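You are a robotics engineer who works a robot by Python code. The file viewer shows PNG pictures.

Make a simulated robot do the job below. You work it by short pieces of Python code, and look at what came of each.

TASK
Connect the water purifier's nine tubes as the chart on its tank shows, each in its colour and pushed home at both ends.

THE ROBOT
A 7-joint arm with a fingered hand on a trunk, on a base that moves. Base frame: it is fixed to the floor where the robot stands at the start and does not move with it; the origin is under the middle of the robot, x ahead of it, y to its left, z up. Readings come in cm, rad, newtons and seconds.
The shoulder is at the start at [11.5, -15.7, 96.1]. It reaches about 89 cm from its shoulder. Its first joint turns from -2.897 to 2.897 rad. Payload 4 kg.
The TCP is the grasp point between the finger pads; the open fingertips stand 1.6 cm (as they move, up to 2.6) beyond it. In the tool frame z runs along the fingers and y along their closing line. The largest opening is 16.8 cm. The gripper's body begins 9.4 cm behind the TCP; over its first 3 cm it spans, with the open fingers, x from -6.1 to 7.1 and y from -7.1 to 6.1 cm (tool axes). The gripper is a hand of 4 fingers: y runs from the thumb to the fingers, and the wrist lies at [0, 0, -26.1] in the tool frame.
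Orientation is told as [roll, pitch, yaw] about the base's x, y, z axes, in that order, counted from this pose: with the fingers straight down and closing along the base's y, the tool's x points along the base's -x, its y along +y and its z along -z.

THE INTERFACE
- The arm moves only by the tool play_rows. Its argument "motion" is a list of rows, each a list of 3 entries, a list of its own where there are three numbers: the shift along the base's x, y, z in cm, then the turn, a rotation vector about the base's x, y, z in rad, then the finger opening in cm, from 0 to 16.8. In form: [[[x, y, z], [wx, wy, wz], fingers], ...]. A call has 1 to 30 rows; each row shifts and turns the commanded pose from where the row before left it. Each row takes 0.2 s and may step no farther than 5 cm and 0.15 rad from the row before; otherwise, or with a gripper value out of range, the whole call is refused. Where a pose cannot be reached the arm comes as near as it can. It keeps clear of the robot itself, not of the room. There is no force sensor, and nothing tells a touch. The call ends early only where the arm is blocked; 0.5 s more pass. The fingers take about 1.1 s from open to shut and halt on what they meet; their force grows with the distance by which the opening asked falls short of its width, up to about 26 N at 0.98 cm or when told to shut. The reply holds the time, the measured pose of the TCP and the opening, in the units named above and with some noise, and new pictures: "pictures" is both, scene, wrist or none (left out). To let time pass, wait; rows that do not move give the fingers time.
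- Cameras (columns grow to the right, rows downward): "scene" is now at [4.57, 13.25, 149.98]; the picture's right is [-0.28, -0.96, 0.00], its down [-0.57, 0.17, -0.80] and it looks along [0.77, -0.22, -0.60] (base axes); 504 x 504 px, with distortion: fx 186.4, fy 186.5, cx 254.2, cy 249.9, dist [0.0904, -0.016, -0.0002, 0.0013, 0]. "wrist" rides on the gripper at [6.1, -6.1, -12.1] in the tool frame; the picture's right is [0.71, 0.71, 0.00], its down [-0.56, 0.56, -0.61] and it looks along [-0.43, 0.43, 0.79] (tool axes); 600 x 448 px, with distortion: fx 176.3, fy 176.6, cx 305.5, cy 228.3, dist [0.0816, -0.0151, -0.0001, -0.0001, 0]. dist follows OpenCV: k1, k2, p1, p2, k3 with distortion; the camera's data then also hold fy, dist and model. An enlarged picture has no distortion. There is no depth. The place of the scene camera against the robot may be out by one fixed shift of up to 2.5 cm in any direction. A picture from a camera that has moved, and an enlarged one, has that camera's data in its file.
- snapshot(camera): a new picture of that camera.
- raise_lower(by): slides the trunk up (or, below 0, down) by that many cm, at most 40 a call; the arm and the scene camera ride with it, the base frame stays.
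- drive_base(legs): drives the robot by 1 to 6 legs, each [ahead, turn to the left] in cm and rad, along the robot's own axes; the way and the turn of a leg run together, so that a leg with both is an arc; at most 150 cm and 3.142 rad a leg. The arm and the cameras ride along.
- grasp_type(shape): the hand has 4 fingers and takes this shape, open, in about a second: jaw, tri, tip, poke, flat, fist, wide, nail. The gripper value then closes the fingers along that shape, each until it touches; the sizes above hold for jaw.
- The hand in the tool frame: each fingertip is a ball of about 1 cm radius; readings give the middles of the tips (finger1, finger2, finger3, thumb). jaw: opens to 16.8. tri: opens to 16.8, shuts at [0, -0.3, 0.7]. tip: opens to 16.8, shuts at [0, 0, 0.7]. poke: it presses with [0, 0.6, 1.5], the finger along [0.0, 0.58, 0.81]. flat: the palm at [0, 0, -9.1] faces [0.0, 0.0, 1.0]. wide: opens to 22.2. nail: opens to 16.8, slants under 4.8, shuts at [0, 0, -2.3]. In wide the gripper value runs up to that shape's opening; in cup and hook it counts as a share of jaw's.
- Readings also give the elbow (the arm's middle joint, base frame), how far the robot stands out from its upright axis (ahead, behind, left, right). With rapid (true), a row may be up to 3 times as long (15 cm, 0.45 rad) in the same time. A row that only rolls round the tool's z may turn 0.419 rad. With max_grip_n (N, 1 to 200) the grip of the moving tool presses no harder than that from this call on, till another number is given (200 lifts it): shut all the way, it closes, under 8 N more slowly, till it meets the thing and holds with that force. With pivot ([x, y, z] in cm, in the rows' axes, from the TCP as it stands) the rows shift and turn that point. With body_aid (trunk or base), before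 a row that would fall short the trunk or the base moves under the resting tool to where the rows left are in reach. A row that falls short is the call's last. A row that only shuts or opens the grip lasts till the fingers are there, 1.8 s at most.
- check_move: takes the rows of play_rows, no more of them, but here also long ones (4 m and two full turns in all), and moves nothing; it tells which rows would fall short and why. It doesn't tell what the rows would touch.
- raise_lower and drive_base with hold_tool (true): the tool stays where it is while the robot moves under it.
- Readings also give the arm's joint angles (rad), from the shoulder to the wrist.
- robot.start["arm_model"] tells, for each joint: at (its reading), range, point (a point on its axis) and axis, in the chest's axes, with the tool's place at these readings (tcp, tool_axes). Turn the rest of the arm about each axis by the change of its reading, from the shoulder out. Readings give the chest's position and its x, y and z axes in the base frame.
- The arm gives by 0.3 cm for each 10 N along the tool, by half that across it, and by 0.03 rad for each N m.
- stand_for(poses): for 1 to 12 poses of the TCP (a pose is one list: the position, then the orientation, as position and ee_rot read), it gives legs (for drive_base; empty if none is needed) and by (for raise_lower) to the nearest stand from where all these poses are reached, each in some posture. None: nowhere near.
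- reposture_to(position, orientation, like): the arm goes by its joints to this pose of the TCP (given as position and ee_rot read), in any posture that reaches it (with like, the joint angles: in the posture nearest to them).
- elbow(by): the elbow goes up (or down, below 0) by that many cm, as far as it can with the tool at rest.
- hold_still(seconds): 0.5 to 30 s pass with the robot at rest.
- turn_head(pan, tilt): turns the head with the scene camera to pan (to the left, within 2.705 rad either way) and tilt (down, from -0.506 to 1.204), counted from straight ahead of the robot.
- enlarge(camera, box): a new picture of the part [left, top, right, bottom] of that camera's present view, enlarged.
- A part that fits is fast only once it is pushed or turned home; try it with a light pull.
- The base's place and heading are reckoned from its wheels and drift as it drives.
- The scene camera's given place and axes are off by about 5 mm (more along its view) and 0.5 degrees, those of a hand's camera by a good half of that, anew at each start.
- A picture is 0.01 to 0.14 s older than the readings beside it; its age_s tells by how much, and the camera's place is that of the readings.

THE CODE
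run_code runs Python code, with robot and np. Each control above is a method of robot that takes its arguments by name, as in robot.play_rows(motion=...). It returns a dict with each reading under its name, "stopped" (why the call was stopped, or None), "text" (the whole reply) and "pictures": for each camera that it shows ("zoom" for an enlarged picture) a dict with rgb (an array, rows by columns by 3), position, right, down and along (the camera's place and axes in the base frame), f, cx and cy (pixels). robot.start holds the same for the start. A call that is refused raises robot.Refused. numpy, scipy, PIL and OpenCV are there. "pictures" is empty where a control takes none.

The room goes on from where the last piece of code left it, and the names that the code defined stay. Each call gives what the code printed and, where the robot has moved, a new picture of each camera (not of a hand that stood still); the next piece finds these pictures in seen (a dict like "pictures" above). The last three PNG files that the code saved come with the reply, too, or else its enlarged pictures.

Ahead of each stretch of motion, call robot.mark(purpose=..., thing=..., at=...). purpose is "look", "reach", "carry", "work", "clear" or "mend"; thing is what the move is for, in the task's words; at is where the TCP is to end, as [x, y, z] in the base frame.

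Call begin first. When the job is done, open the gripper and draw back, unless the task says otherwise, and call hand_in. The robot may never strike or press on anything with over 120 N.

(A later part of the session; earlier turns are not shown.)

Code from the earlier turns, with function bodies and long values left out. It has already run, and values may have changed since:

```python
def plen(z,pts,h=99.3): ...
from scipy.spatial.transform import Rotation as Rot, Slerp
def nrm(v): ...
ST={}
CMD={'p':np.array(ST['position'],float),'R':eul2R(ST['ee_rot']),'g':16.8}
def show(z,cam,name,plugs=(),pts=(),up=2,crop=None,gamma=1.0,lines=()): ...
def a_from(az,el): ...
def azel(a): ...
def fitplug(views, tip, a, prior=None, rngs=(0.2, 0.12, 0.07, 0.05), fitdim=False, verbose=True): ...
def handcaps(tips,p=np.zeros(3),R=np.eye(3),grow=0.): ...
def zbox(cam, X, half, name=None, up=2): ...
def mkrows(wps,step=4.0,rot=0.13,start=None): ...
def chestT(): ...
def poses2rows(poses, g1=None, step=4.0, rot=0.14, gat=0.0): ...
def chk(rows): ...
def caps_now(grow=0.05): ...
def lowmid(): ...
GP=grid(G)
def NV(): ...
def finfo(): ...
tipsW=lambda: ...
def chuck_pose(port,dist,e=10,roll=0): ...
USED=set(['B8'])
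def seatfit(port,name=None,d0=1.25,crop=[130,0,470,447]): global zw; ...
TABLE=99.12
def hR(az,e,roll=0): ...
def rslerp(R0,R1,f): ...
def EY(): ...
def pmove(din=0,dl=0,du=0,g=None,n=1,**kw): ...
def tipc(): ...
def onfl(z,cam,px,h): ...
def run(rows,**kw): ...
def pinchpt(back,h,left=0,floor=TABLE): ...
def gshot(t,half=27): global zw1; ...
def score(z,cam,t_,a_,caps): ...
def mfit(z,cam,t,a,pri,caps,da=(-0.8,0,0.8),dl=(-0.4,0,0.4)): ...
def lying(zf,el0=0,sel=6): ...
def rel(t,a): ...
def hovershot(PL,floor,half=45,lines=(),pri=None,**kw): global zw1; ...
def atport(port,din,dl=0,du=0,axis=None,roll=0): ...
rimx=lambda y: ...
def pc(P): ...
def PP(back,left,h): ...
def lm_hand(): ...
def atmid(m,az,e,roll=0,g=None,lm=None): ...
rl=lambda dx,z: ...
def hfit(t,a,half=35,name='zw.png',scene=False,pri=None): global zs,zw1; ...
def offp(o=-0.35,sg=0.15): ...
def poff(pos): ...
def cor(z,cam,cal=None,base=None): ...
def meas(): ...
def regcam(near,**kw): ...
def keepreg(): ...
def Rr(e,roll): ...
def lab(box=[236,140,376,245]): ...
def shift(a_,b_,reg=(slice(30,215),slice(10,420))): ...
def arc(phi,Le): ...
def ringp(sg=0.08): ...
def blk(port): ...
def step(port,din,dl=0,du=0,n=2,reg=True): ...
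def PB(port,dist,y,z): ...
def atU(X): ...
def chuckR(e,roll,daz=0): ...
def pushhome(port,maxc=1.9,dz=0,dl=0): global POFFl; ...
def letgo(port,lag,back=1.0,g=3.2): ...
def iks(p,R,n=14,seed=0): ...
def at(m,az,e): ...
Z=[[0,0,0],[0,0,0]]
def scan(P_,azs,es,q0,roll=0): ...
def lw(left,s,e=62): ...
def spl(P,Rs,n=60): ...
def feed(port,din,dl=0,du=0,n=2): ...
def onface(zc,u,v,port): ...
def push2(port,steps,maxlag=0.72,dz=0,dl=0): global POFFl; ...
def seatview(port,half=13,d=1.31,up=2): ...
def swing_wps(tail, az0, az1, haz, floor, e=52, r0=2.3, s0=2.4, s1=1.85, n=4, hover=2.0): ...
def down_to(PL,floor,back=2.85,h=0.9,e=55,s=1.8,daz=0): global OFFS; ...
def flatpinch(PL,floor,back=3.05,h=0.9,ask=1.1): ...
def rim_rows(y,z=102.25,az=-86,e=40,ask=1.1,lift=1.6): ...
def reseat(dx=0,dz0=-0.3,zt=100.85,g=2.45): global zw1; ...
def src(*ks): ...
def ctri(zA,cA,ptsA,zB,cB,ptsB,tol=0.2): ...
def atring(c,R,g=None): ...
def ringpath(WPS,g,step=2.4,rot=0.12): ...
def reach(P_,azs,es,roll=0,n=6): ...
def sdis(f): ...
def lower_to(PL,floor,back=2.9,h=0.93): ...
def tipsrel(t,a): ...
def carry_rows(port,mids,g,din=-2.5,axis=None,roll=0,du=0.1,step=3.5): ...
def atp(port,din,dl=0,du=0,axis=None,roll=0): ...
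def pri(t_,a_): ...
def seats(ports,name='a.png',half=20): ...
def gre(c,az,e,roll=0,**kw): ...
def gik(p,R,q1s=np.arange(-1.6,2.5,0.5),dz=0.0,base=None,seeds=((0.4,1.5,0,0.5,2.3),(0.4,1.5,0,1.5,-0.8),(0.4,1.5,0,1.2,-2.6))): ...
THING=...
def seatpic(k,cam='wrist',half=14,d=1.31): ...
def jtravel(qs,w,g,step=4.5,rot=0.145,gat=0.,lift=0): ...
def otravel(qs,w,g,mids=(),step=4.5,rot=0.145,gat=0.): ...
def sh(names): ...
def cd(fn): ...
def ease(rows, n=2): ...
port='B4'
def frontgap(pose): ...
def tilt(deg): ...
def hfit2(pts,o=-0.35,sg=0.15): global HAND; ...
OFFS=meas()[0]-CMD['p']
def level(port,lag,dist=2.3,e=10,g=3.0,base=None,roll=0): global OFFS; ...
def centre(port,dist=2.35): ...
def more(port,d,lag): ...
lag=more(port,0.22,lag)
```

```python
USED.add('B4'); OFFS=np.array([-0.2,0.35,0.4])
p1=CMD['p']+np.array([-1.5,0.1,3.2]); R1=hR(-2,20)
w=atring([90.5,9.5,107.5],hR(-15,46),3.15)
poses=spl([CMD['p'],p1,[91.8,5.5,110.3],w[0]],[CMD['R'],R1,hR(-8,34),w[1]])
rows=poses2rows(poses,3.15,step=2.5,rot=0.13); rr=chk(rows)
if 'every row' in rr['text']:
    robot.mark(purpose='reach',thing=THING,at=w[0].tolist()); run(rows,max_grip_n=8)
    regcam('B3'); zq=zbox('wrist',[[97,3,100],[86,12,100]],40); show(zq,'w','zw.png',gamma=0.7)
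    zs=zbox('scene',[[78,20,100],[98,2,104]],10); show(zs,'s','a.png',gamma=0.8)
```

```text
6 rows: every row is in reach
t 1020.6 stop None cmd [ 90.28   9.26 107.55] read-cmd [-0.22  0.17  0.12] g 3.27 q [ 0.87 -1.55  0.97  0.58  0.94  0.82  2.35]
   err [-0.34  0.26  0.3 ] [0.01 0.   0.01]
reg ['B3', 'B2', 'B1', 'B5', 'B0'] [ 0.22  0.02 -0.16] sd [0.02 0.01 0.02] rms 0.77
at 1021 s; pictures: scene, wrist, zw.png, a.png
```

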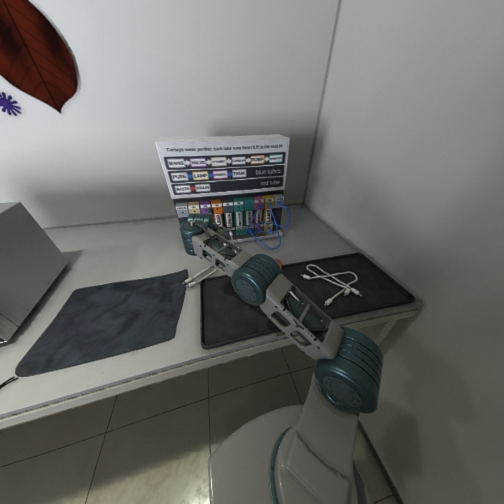

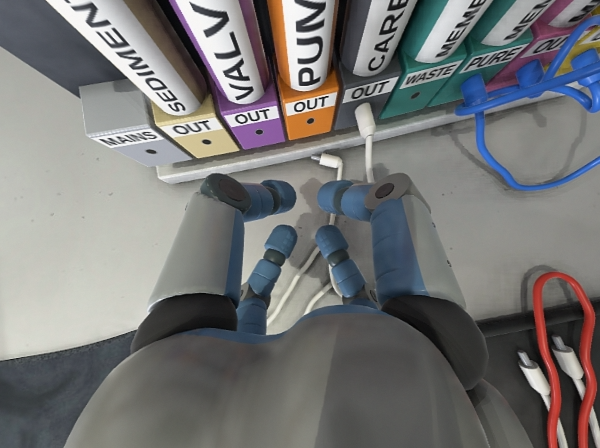

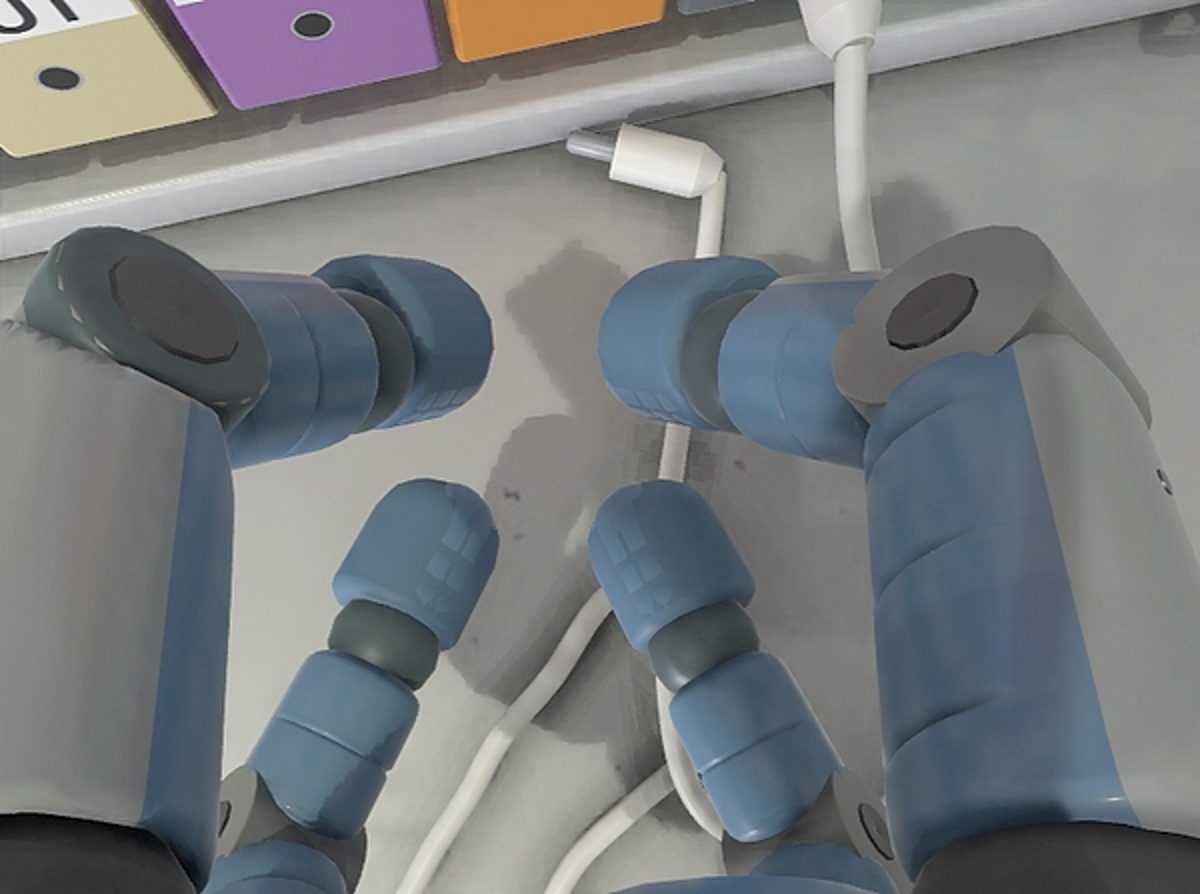

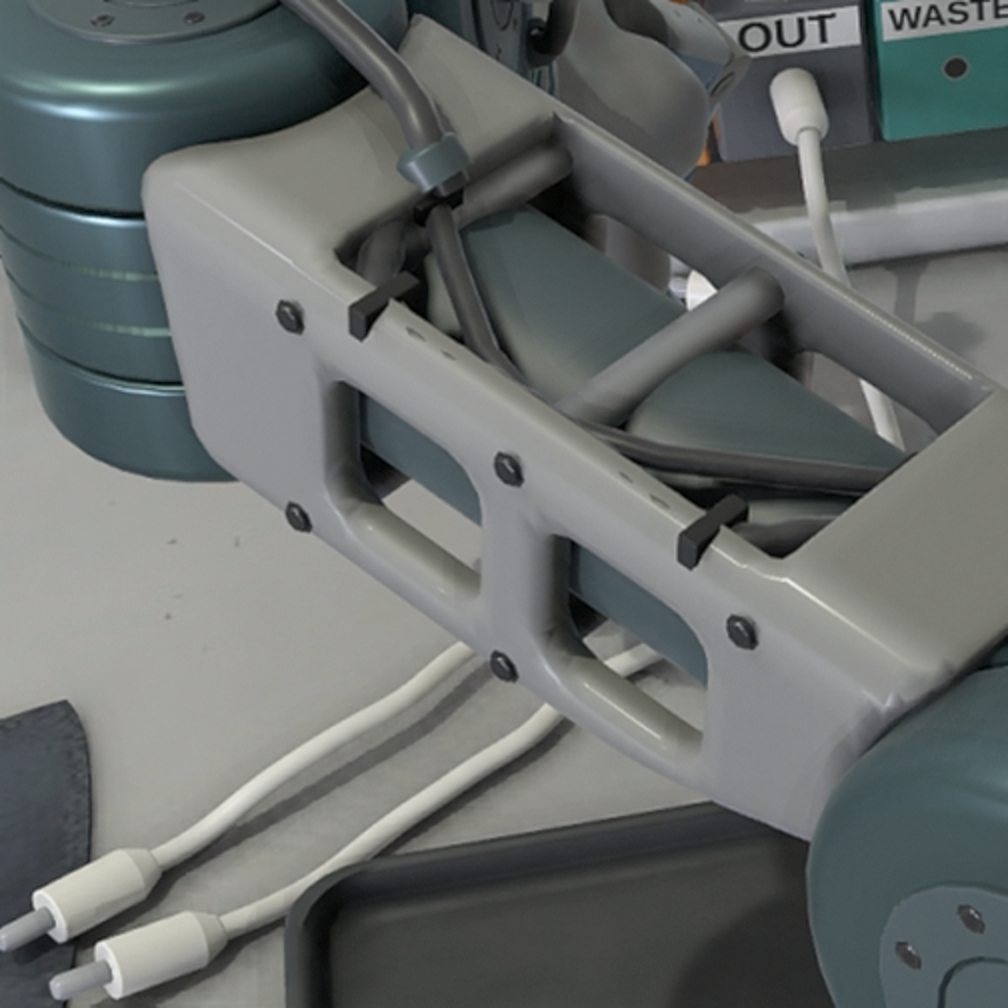

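```python
print(onfl(zq,'w',[(567,142),(718,176),(710,240),(678,440),(671,472),(603,600,TABLE+0.3),(520,715,TABLE+0.3),(670,780,TABLE+0.3),(568,132,TABLE),(900,65,TABLE)],TABLE+0.6).round(1))
seats(['B4'])
pT=atmid([93.3,5.0,100.1],-20,48); c=handcaps(ST['fingertips'],pT[0]+OFFS,pT[1],0)
for A,B,r_ in c: print(A.round(1),B.round(1),r_)
```

```text
[[ 99.6   6.5  99.7]
 [ 97.7   2.9  99.7]
 [ 96.    3.6  99.7]
 [ 91.1   5.8  99.7]
 [ 90.4   6.2  99.7]
 [ 87.6   8.7  99.4]
 [ 85.4  11.5  99.4]
 [ 82.9   8.2  99.4]
 [100.2   6.3  99.1]
 [ 99.7  -3.   99.1]]
[ 95.2   2.3 102.5] [ 94.6   1.9 103.9] 1.08
[ 94.6   1.9 103.9] [ 92.8   0.7 107.9] 0.92
[ 92.8   0.7 107.9] [ 92.8   0.7 107.9] 1.4
[ 92.8   0.7 107.9] [ 89.    3.2 111.3] 1.2
[ 92.7   3.4 100.2] [ 91.3   3.2 100.7] 1.08
[ 91.3   3.2 100.7] [ 87.    2.9 102.3] 0.92
[ 87.    2.9 102.3] [ 87.    2.9 102.3] 1.4
[ 87.    2.9 102.3] [ 84.5   4.8 107.1] 1.2
[ 93.9   6.6 100. ] [ 92.9   7.6 100.6] 1.08
[ 92.9   7.6 100.6] [ 89.8  10.6 102.3] 0.92
[ 89.8  10.6 102.3] [ 89.8  10.6 102.3] 1.4
[ 89.8  10.6 102.3] [ 86.7  10.8 107.1] 1.2
[ 96.4   5.8 102.5] [ 96.2   6.5 103.9] 1.08
[ 96.2   6.5 103.9] [ 95.6   8.6 107.9] 0.92
[ 95.6   8.6 107.9] [ 95.6   8.6 107.9] 1.4
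[ 95.6   8.6 107.9] [ 91.1   9.1 111.3] 1.2
at 1021 s; pictures: a.png
```

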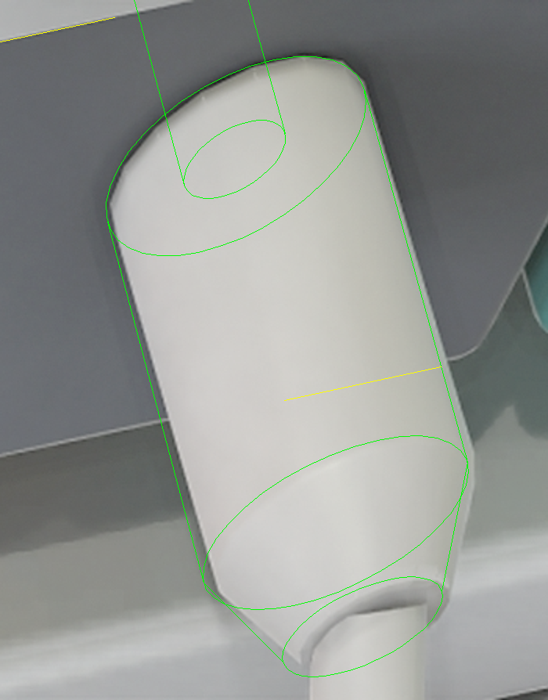

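```python
OFFS=meas()[0]-CMD['p']
wa=atmid([91.3,8.3,103.0],-18,48,g=3.15); w=atmid([92.6,5.3,101.7],-21,48,g=3.15)
rows=poses2rows(spl([CMD['p'],wa[0],w[0]],[CMD['R'],wa[1],w[1]]),3.15,step=1.6); rr=chk(rows)
if 'every row' in rr['text']:
    robot.mark(purpose='reach',thing=THING,at=w[0].tolist()); run(rows,max_grip_n=8)
    regcam('B2'); print(lowmid()); m=lowmid(); m[2]=TABLE+0.5
    zq=zbox('wrist',[[97,3,100],[88,7,100]],30); show(zq,'w','zw.png',gamma=0.6,pts=[m])
```

```text
5 rows: every row is in reach
t 1022.1 stop None cmd [ 93.53   4.67 103.24] read-cmd [-0.22  0.35  0.13] g 3.28 q [ 0.83 -1.4   1.06  0.55  0.89  0.82  2.42]
   err [-0.34  0.38  0.05] [0.01 0.   0.01]
reg ['B2', 'B3', 'B1', 'B5'] [ 0.05 -0.13  0.01] sd [0.02 0.01 0.02] rms 0.51
[ 92.43   5.27 101.62]
at 1022 s; pictures: scene, wrist, zw.png
```

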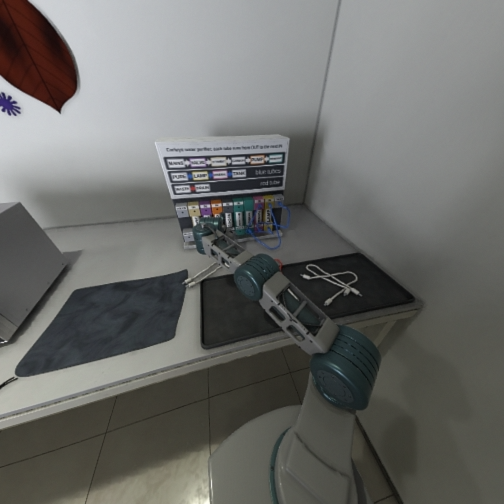

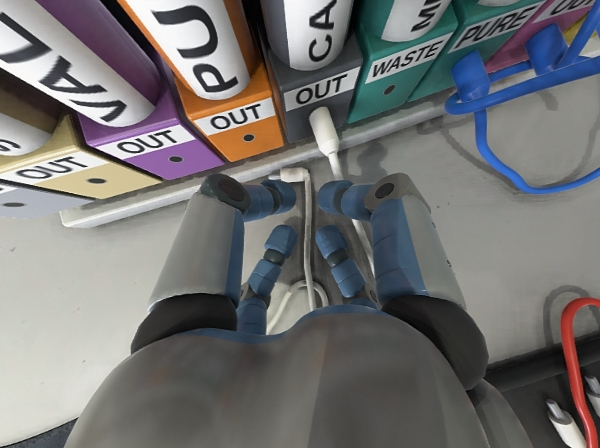

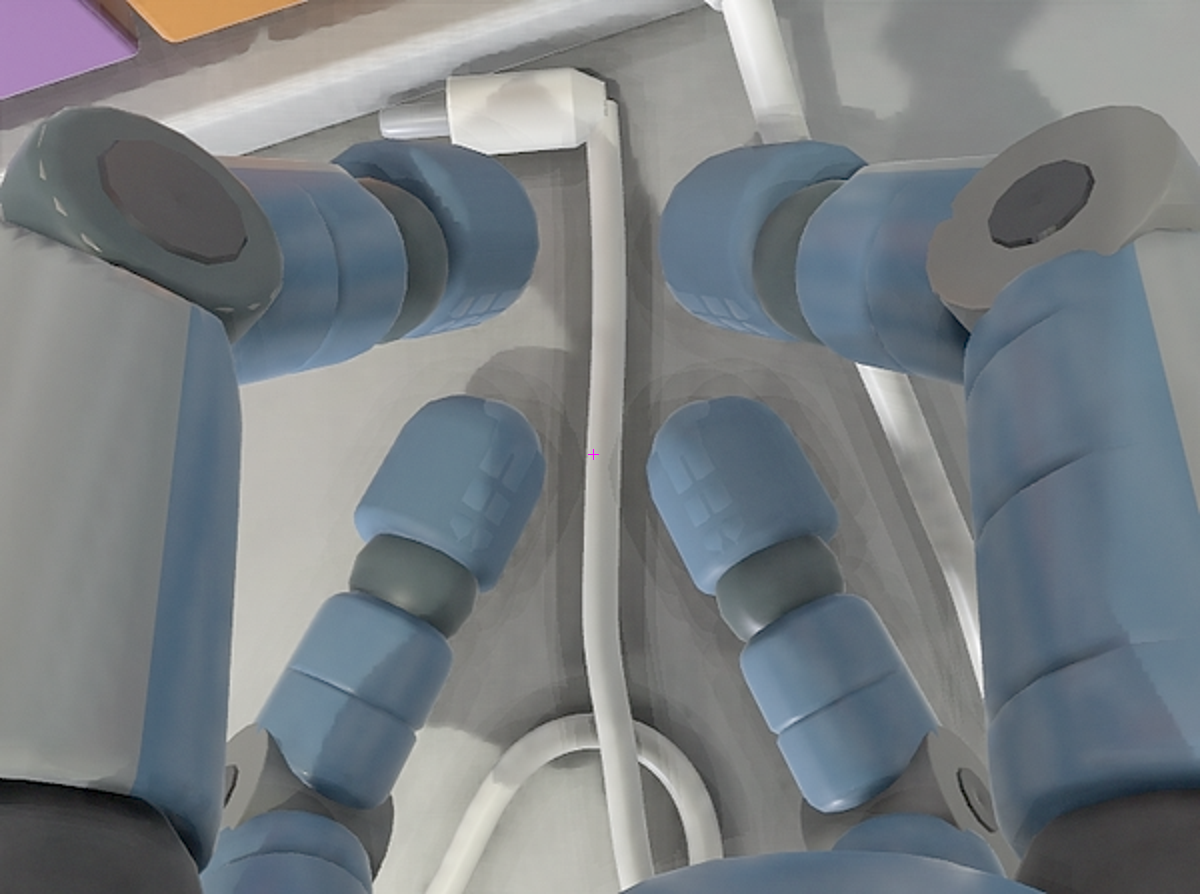

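```python
Q=onfl(zq,'w',[(601,545)],TABLE+0.75)[0]; print(Q)
d=np.array([Q[0],Q[1],100.17])-lowmid(); print(d)
run([[(d*[0.6,0.6,0.35]).tolist(),[0,0,0],3.15],[(d*[0.4,0.4,0.4]).tolist(),[0,0,0],2.6],[(d*[0,0,0.25]).tolist(),[0,0,0],2.6]],max_grip_n=8,quiet=True)
print(lowmid())
dz=100.12-lowmid()[2]-0.35
run([[[0,0,dz*0.6],[0,0,0],1.6],[[0,0,dz*0.4],[0,0,0],0.6],Z+[0.6]],max_grip_n=8); finfo()
zq=zbox('wrist',[lowmid()],55); show(zq,'w','zw.png',gamma=0.6)
```

```text
[90.87  5.69 99.87]
[-1.56  0.42 -1.45]
[ 90.9    5.76 100.33]
t 1024.1 stop None cmd [ 91.97   5.09 101.23] read-cmd [-0.29  0.3   0.1 ] g 0.72 q [ 0.93 -1.52  1.09  0.56  0.88  0.79  2.46]
   err [-0.3   0.13  0.22] [0.01 0.   0.01]
g 0.72 tips(u,w,z): cam side [ 0.83 -0.86  0.6 ] [0.81 0.92 0.57] far side [-1.08 -1.04  0.73] [-1.15  1.13  0.71] z world [101.54 100.17 100.17 101.57]
at 1024 s; pictures: scene, wrist, zw.png
```

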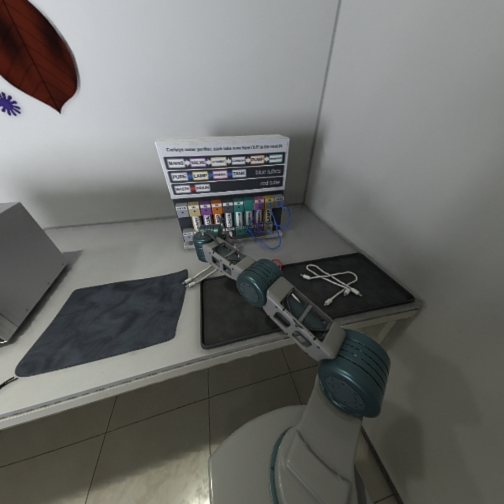

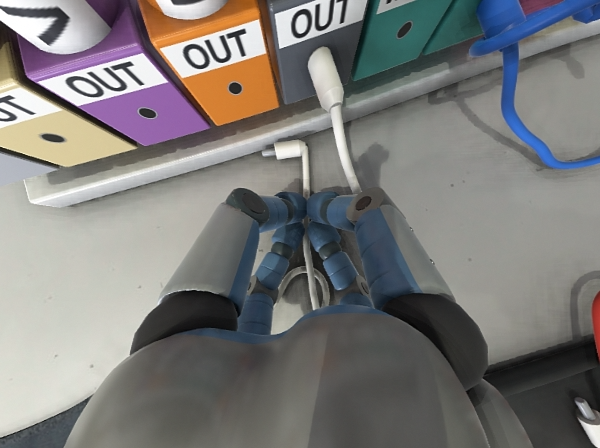

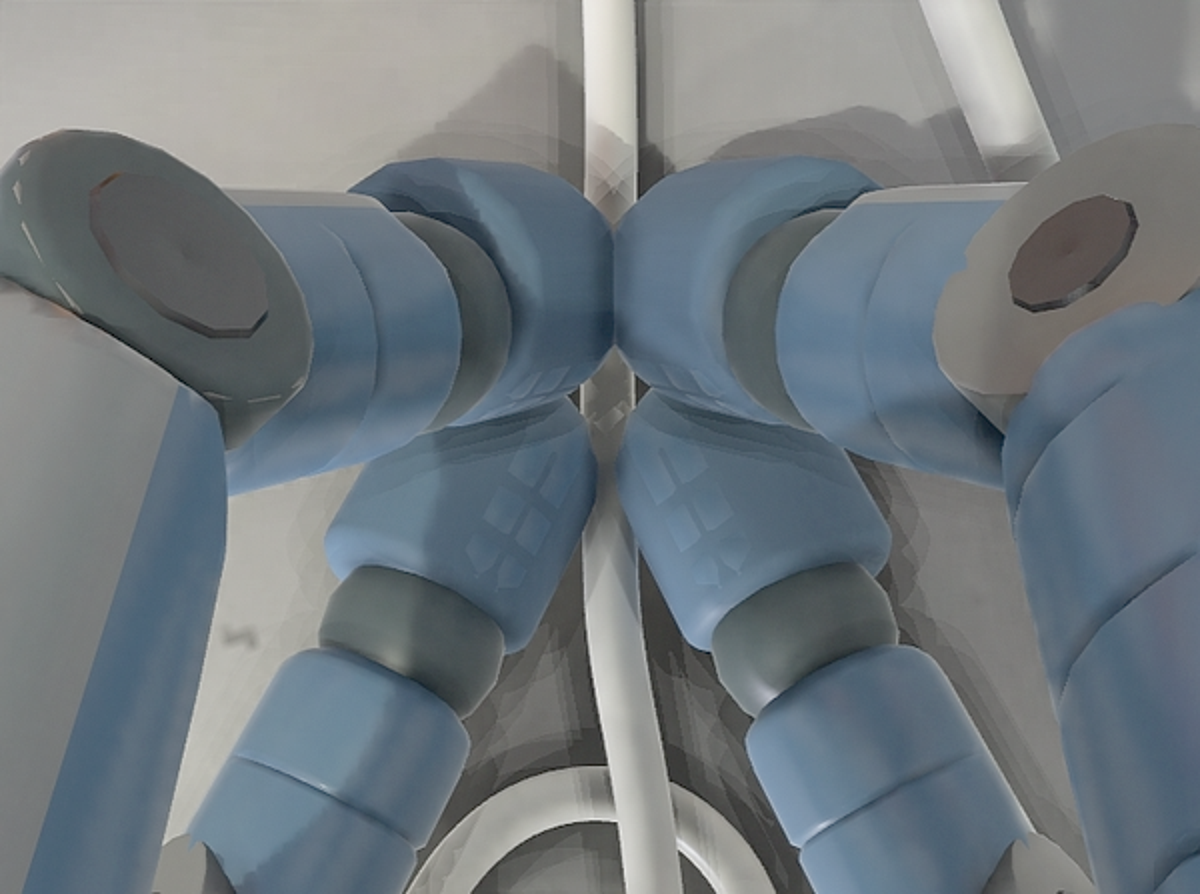

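```python
OFFS=meas()[0]-CMD['p']; lm=lm_hand()
WP=[([90.3,8.5,100.2],-8),([90.6,12.5,100.2],10),([91.3,16.8,100.2],28),([90.6,18.2,100.2],37),([89.2,17.3,100.2],40),([87.9,16.2,100.2],40)]
P=[CMD['p'].copy()];Rs=[CMD['R']]
for m_,az in WP:
    w=atmid(m_,az,48); P.append(w[0]); Rs.append(w[1])
rows=poses2rows(spl(P,Rs),None,step=1.4,rot=0.12); rr=chk(rows)
if 'every row' in rr['text']:
    robot.mark(purpose='carry',thing=THING,at=w[0].tolist()); run(rows,max_grip_n=8); finfo()
    regcam('B0'); zq=zbox('wrist',[lowmid(),lowmid()+a_from(np.radians(40),0)*11],40); show(zq,'w','zw.png',gamma=0.6)
    zs=zbox('scene',[[78,24,100],[98,2,104]],10); show(zs,'s','a.png',gamma=0.8)
```

```text
13 rows: every row is in reach
t 1027.2 stop None cmd [ 88.49  16.26 101.26] read-cmd [-0.25  0.48  0.27] g 0.56 q [ 1.21 -1.55  1.09  0.52 -0.34  0.81  2.35]
   err [-0.32  0.45  0.2 ] [0.   0.01 0.01]
g 0.56 tips(u,w,z): cam side [ 0.92 -0.86  0.72] [0.95 0.95 0.69] far side [-0.86 -0.98  0.72] [-0.97  1.    0.74] z world [101.51 100.33 100.25 101.56]
reg ['B1', 'B2'] [-0.09 -0.09 -0.01] sd [0.07 0.02 0.05] rms 0.52
at 1027 s; pictures: scene, wrist, zw.png, a.png
```

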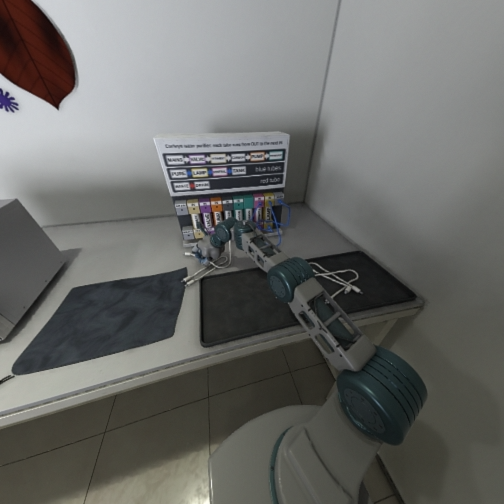

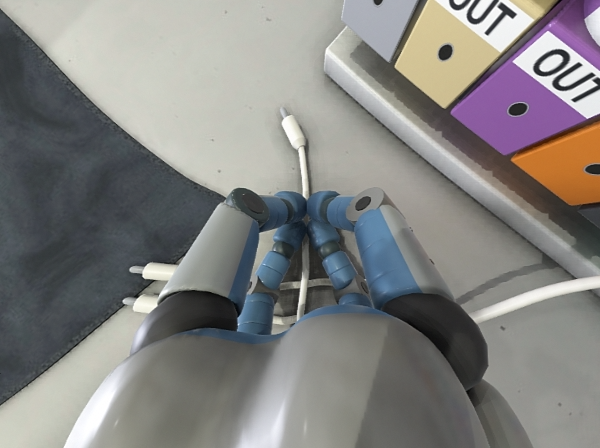

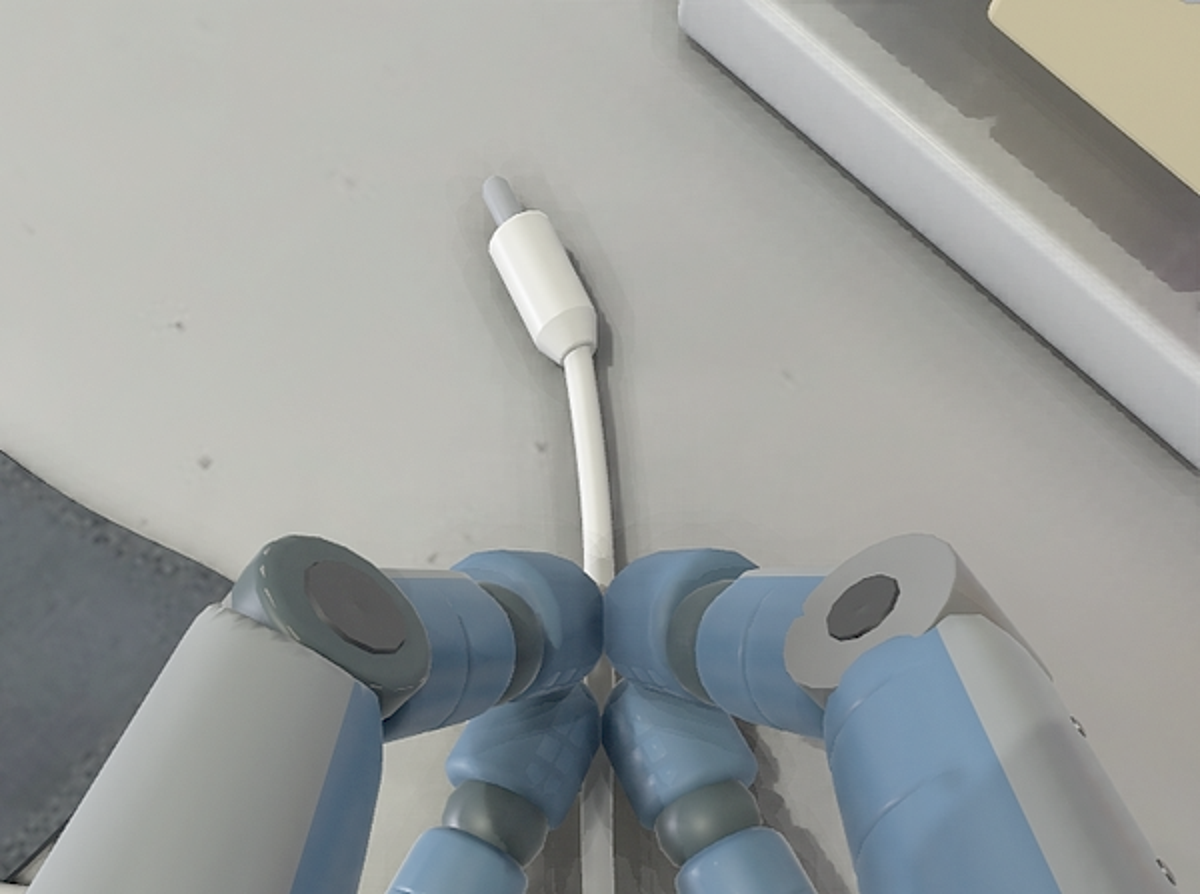

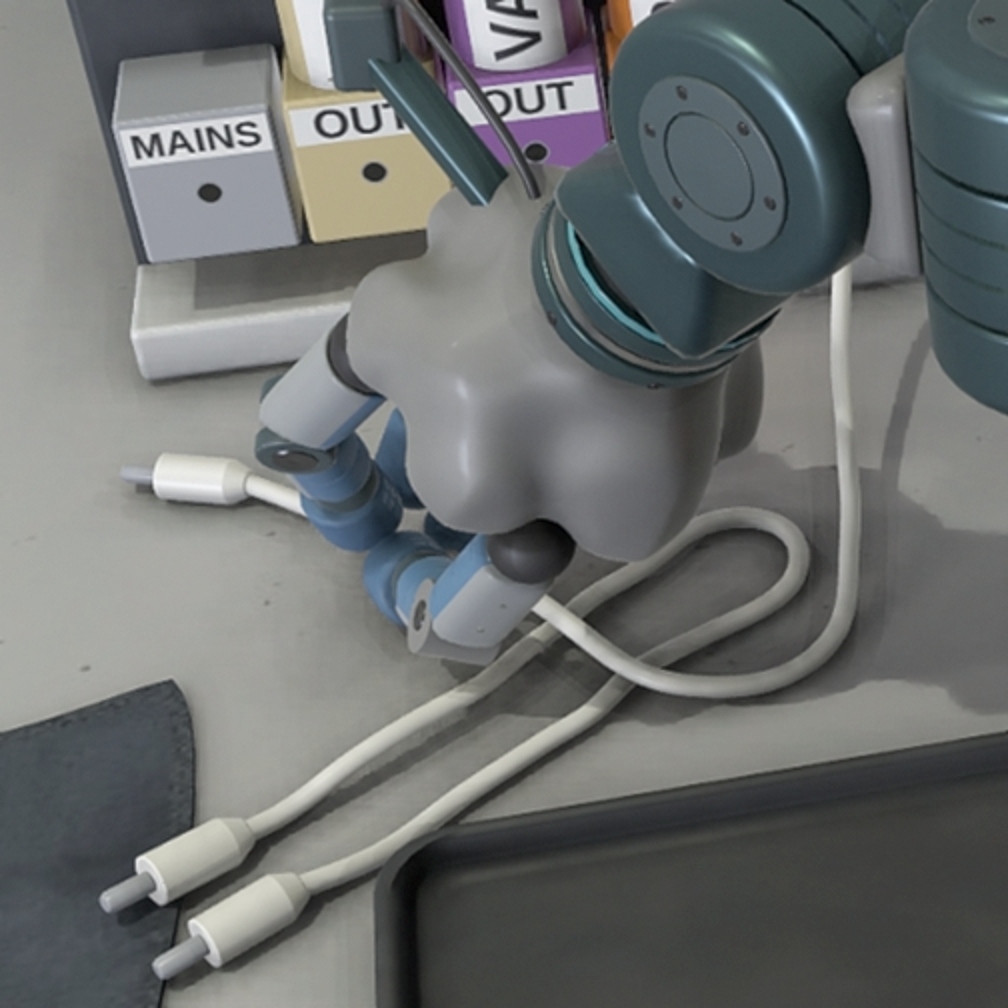

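```python
X=onfl(zq,'w',[(495,182),(578,355)],TABLE+0.7); t,a=fitplug([(zq,'w')],X[0],nrm(X[0]-X[1]),prior=lying(TABLE)); PL=(t,a)
az=np.degrees(azel(a)[0]); print(gre(t-a*1.5+[0,0,2],az,42))
OFFS=meas()[0]-CMD['p']
robot.mark(purpose='reach',thing=THING,at=(t-a*1.7+[0,0,2.3]).tolist())
run([[[0,0,0.25],[0,0,0],2.0],[[0,0,0.2],[0,0,0],3.15]],max_grip_n=8,quiet=True)
zq=zbox('wrist',[t,t-a*4],40); show(zq,'w','a.png',[PL],gamma=0.6)
```

```text
fit tip [95.04 25.54 99.75] az,el [66.3 -1.4] n [74] med 0.39 sd [0.03 0.04 0.06] [0.29 0.85] {}
x
at 1028 s; pictures: scene, wrist, a.png
```

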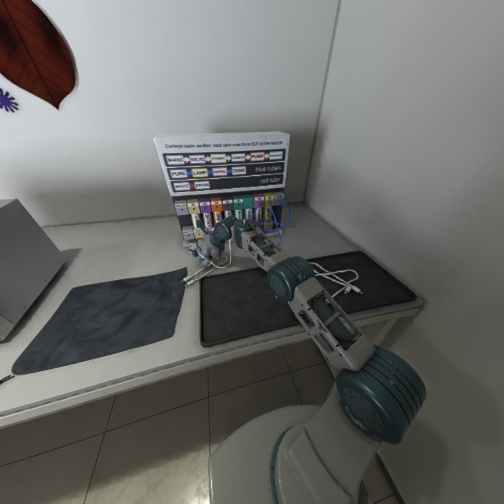

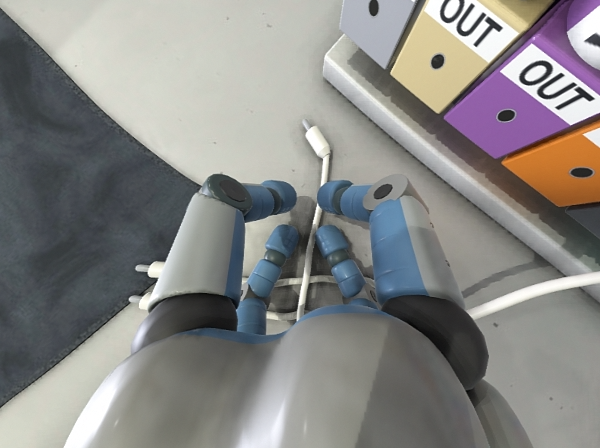

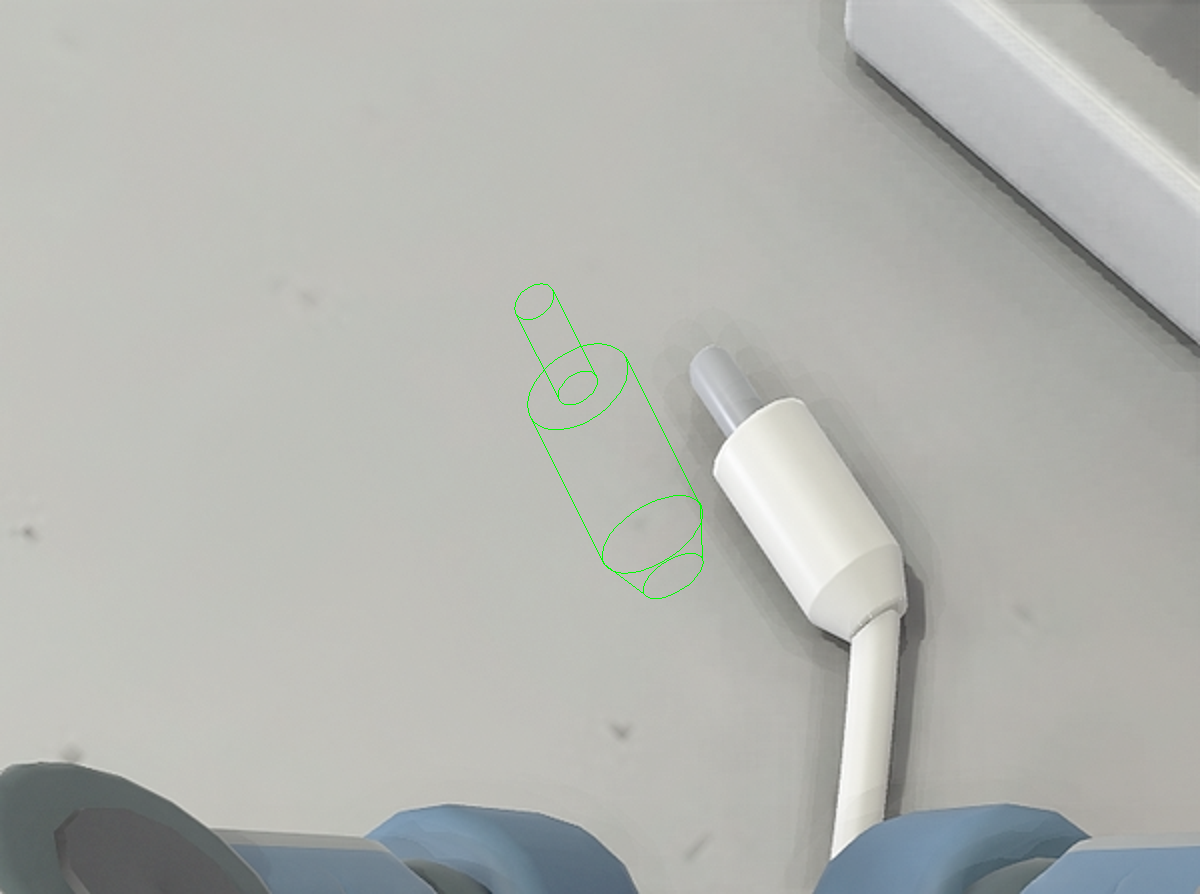

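```python
X=onfl(zq,'w',[(708,355),(878,622)],TABLE+0.7); t,a=fitplug([(zq,'w')],X[0],nrm(X[0]-X[1]),prior=lying(TABLE)); PL=(t,a)
print(lowmid(),t-a*4.11,chestT()[0])
for P_ in ([95,22,101.3],[92,23,101.3],[90,24,101.3],[88,25,101.3]):
    print(P_,[ (az,gre(np.array(P_,float),az,42)[:4]) for az in (50,57,64,70,76,82)])
```

```text
fit tip [95.84 23.36 99.77] az,el [72.8 -1. ] n [75] med 0.42 sd [0.02 0.02 0.04] [0.29 0.65] {}
[ 87.59  15.87 100.85] [94.63 19.43 99.84] [ 13.92  -0.02 109.3 ]
[95, 22, 101.3] [(50, '0.88'), (57, '0.74'), (64, '0.37'), (70, 'x'), (76, 'x'), (82, 'x')]
[92, 23, 101.3] [(50, '0.91'), (57, '0.82'), (64, '0.64'), (70, '0.33'), (76, 'x'), (82, 'x')]
[90, 24, 101.3] [(50, '0.92'), (57, '0.86'), (64, '0.71'), (70, '0.53'), (76, '0.14'), (82, 'x')]
[88, 25, 101.3] [(50, '0.92'), (57, '0.90'), (64, '0.75'), (70, '0.61'), (76, '0.41'), (82, 'x')]
at 1029 s; pictures: none, as the robot has not moved
```

```python
def fork(WP,g=3.15,step=1.3,purpose='reach',**kw):
    P=[CMD['p'].copy()];Rs=[CMD['R']]
    for m_,az,e in WP:
        w=atmid(m_,az,e); P.append(w[0]); Rs.append(w[1])
    rows=poses2rows(spl(P,Rs),g,step=step,rot=0.11); rr=chk(rows)
    if 'every row' in rr['text']:
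        robot.mark(purpose=purpose,thing=THING,at=w[0].tolist()); run(rows,max_grip_n=8,**kw); return True
OFFS=meas()[0]-CMD['p']
if fork([([88.2,17.0,100.35],43,47),([89.4,19.4,100.3],51,45),([90.6,21.0,100.3],57,43)]):
    regcam('B0'); print(lowmid()); zq=zbox('wrist',[lowmid(),lowmid()+a_from(np.radians(60),0)*6],35); show(zq,'w','zw.png',gamma=0.6)
```

```text
5 rows: every row is in reach
t 1030.2 stop None cmd [ 91.19  21.46 101.25] read-cmd [-0.18  0.34  0.5 ] g 3.02 q [ 0.83 -1.07  1.15  0.49 -0.71  0.71  2.31]
   err [-0.27  0.3   0.55] [-0.    0.01  0.01]
reg ['B0', 'B1', 'B2'] [-0.04  0.13 -0.03] sd [0.03 0.01 0.03] rms 0.56
[ 90.48  21.33 100.06]
at 1030 s; pictures: scene, wrist, zw.png
```

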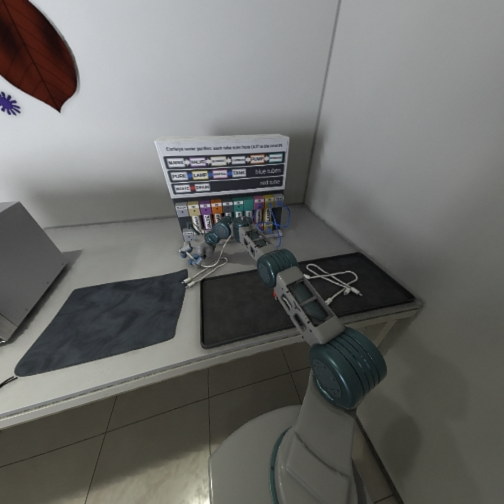

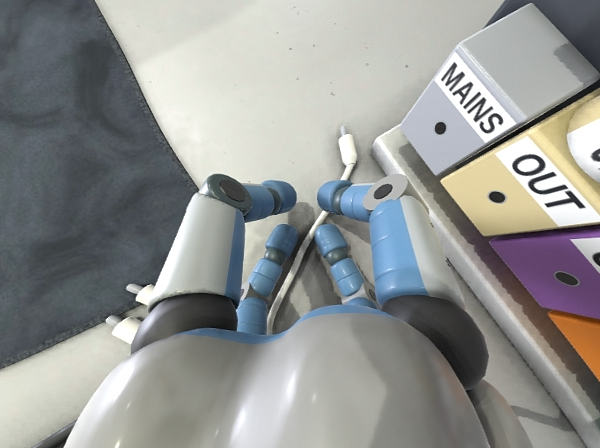

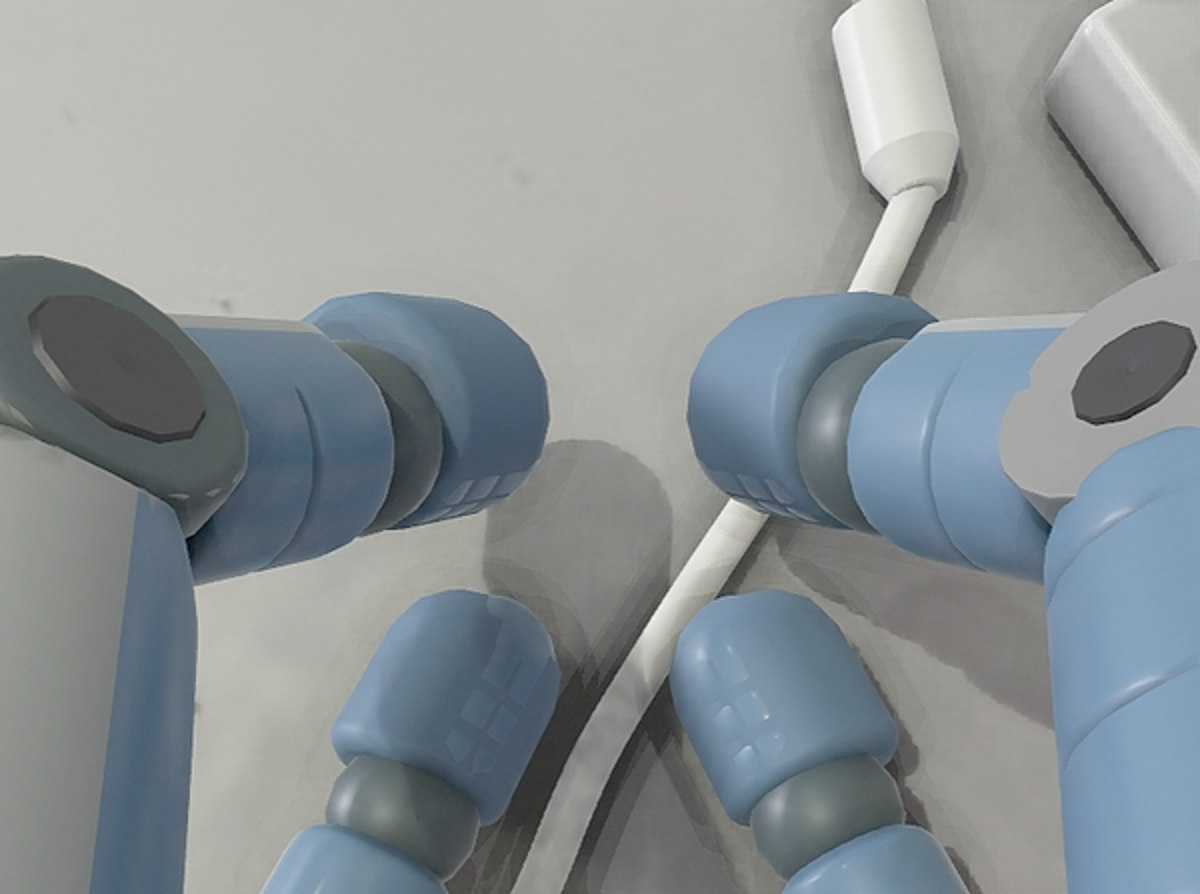

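```python
zA=zbox('wrist',[[99,27,100],[83,14,100]],20); show(zA,'w','zw.png',gamma=0.6)
zs=zbox('scene',[[78,28,100],[100,2,104]],10); show(zs,'s','a.png',gamma=0.8); cd(ctri)
```

```text
ctri: splprep np .array ptsB float call2 .T 0 min 3 len ptsB call1 1 - call2 ('s', 'k') call3 unpack_sequence2 ->tck, _; np .array splev np .linspace 0 1 300 call3 tck call2 call1 .T ->cc; cor zA, cA call2 ->A; cor zB, cB call2 ->B, cc; get_iter c swap2 list0 swap2 get_iter for_iter17 ->c; ray B list1 c list_extend1 2 list_append1 call6 call0 list_append2 jump_backward19 end_for ; ->rs; ->c; list0 ->out; ptsA get_iter for_iter199 ->p_; ray A list1 p_ list_extend1 2 list_append1 call6 call0 ->rw; rs get_iter r_ swap2 list0 swap2 get_iter for_iter16 ->r_; tri rw r_ list2 call1 list_append2 jump_backward18 end_for ; ->res; ->r_; np .array res get_iter X e swap3 list0 swap2 get_iter for_iter17 unpack_sequence2 ->X; ->e; sum e call1 list_append2 jump_backward19 end_for ; swap3 ->e; ->X; call1 ->e; int np .argmin e call1 call1 ->k; print p_ k res k [] 0 [] .round 2 call1 round e k [] 2 call2 call4 ; out .append res k [] 0 [] call1 ; jump_backward201 end_for ; np .array out call1 return_value swap2 ; swap2 ->c; reraise0 swap2 ; swap2 ->r_; reraise0 swap2 ; swap3 ->e; ->X; reraise0
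at 1030 s; pictures: zw.png, a.png
```

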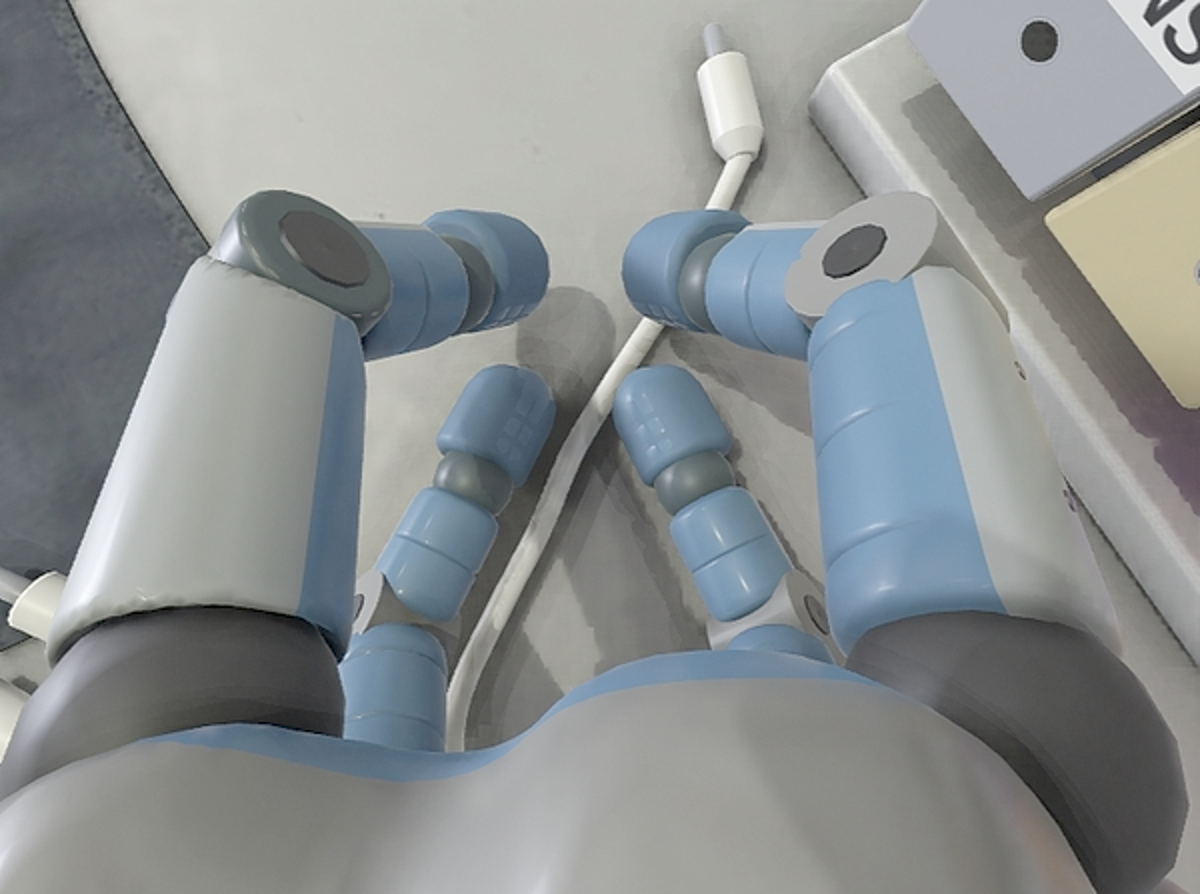

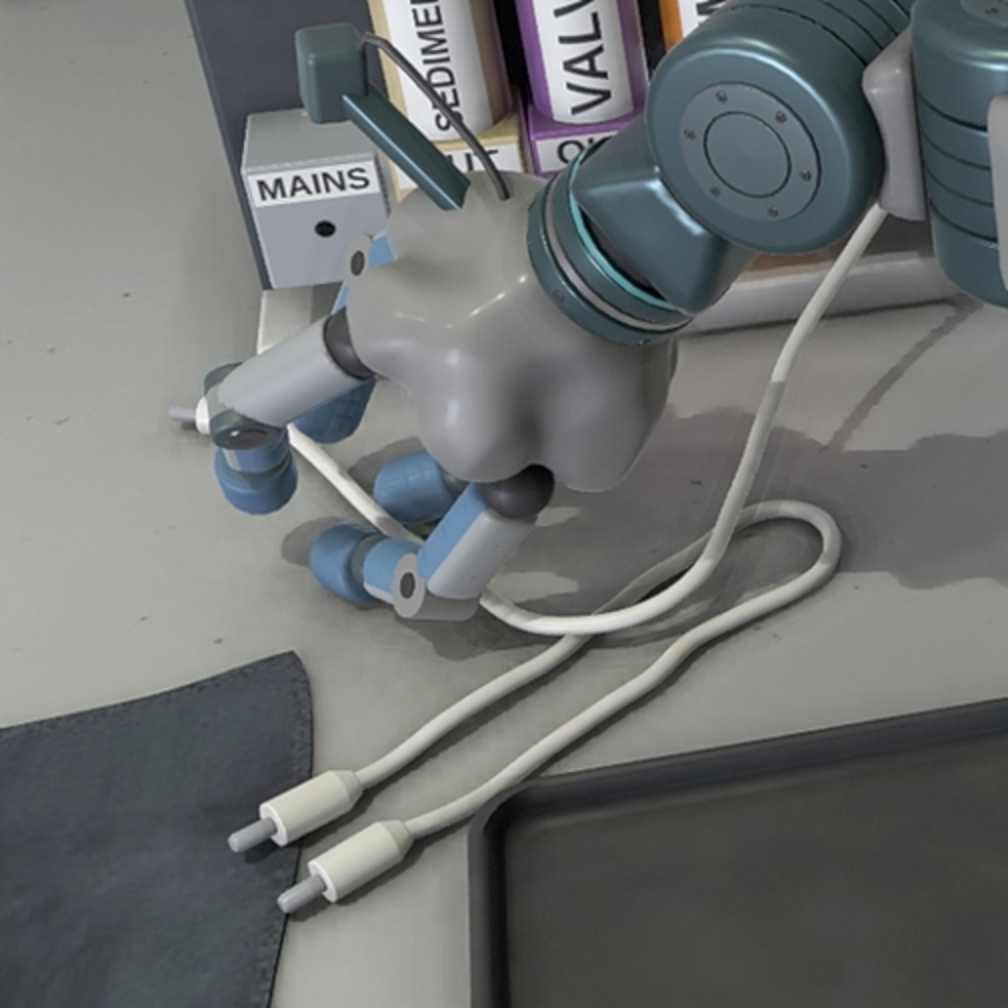

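```python
C=ctri(zA,'w',[(725,195),(640,345),(600,402),(570,455),(520,565),(485,640),(458,700)],zs,'s',[(270,415),(295,440),(330,470),(375,515),(420,550),(485,600),(520,620),(570,626),(630,618),(690,585)])
print(tipsW().round(2))
X=onfl(zA,'w',[(711,28),(741,158)],TABLE+0.7); t,a=fitplug([(zA,'w')],X[0],nrm(X[0]-X[1]),prior=lying(TABLE)); print(t-a*4.11)
for A,B,r_ in caps_now(0): print(A.round(1),B.round(1),r_)
```

```text
(725, 195) 19 [97.   24.08 99.52] 0.02
(640, 345) 73 [92.64 21.78 99.49] 0.0
(600, 402) 90 [90.85 21.03 99.83] 0.0
(570, 455) 107 [89.45 20.28 99.98] 0.0
(520, 565) 146 [86.93 18.65 99.87] 0.0
(485, 640) 172 [85.25 17.58 99.84] 0.0
(458, 700) 190 [ 84.03  16.77 100.01] 0.0
[[ 93.24  22.34 102.55]
 [ 91.96  20.39 100.1 ]
 [ 89.    22.27 100.02]
 [ 90.38  24.26 102.6 ]]
fit tip [99.48 28.47 99.74] az,el [67.6 -0.9] n [75] med 0.28 sd [0.04 0.04 0.07] [0.5 1.1] {}
[97.91 24.67 99.81]
[ 93.2  22.3 102.6] [ 93.5  21.6 103.9] 1.08
[ 93.5  21.6 103.9] [ 94.2  19.3 107.8] 0.92
[ 94.2  19.3 107.8] [ 94.2  19.3 107.8] 1.4
[ 94.2  19.3 107.8] [ 90.9  15.8 110.9] 1.2
[ 92.   20.4 100.1] [ 91.7  18.9 100.5] 1.08
[ 91.7  18.9 100.5] [ 91.1  14.6 101.8] 0.92
[ 91.1  14.6 101.8] [ 91.1  14.6 101.8] 1.4
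[ 91.1  14.6 101.8] [ 88.5  12.2 106.3] 1.2
[ 89.   22.3 100. ] [ 87.8  21.5 100.5] 1.08
[ 87.8  21.5 100.5] [ 84.1  19.  101.8] 0.92
[ 84.1  19.  101.8] [ 84.1  19.  101.8] 1.4
[ 84.1  19.  101.8] [ 83.1  15.6 106.3] 1.2
[ 90.4  24.3 102.6] [ 89.6  24.1 103.9] 1.08
[ 89.6  24.1 103.9] [ 87.2  23.7 107.9] 0.92
[ 87.2  23.7 107.9] [ 87.2  23.7 107.9] 1.4
[ 87.2  23.7 107.9] [ 85.5  19.3 111. ] 1.2
at 1030 s; pictures: none, as the robot has not moved
```

```python
for P_,azs,e in [([90.5,13,101.3],(-40,-50,-60,-70,-80),50),([90,17,101.3],(-50,-60,-70),50),([91,30,101.3],(55,65,75),42),([92,37,101.3],(55,65,75,85),42),([88,36,101.3],(65,75,85),42)]:
    print(P_,[ (az,gre(np.array(P_,float),az,e)[:4]) for az in azs])
```

```text
[90.5, 13, 101.3] [(-40, '0.45'), (-50, '0.21'), (-60, 'x'), (-70, 'x'), (-80, 'x')]
[90, 17, 101.3] [(-50, 'x'), (-60, 'x'), (-70, 'x')]
[91, 30, 101.3] [(55, '0.88'), (65, '0.74'), (75, 'x')]
[92, 37, 101.3] [(55, '0.89'), (65, '0.73'), (75, 'x'), (85, 'x')]
[88, 36, 101.3] [(65, '0.85'), (75, '0.56'), (85, 'x')]
at 1030 s; pictures: none, as the robot has not moved
```

```python
px=[(458+27,600,100.0),(520,620,100.1),(570,626,100.3),(630,618,100.7),(690,585,101.2),(715,545,101.6),(750,455,102.7),(780,375,103.7),(830,280,104.9),(880,205,105.9)]
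Cc=np.vstack([[97.91,24.67,99.8],C,onfl(zs,'s',px,0)[1:],GP['B4']-NV()*2.8]); print(Cc[7:].round(1),plen(Cc))
OFFS=meas()[0]-CMD['p']-[0,0,0.1]
if fork([([89.8,24.5,100.3],59,43),([89.3,28.8,100.3],63,43)],step=1.3):
    regcam('B0'); print(lowmid(),np.linalg.norm(lowmid()-Cc[-1])); zq=zbox('wrist',[lowmid(),lowmid()+a_from(np.radians(60),0)*9],45); show(zq,'w','zw.png',gamma=0.6)
    zs=zbox('scene',[[78,36,100],[100,2,104]],10); show(zs,'s','a.png',gamma=0.8)
```

```text
Traceback (most recent call last):
  File "code553", line 2, in <module>
    Cc=np.vstack([[97.91,24.67,99.8],C,onfl(zs,'s',px,0)[1:],GP['B4']-NV()*2.8]); print(Cc[7:].round(1),plen(Cc))
                                                                                                        ~~~~^^^^
TypeError: plen() missing 1 required positional argument: 'pts'
at 1030 s; pictures: none, as the robot has not moved
```

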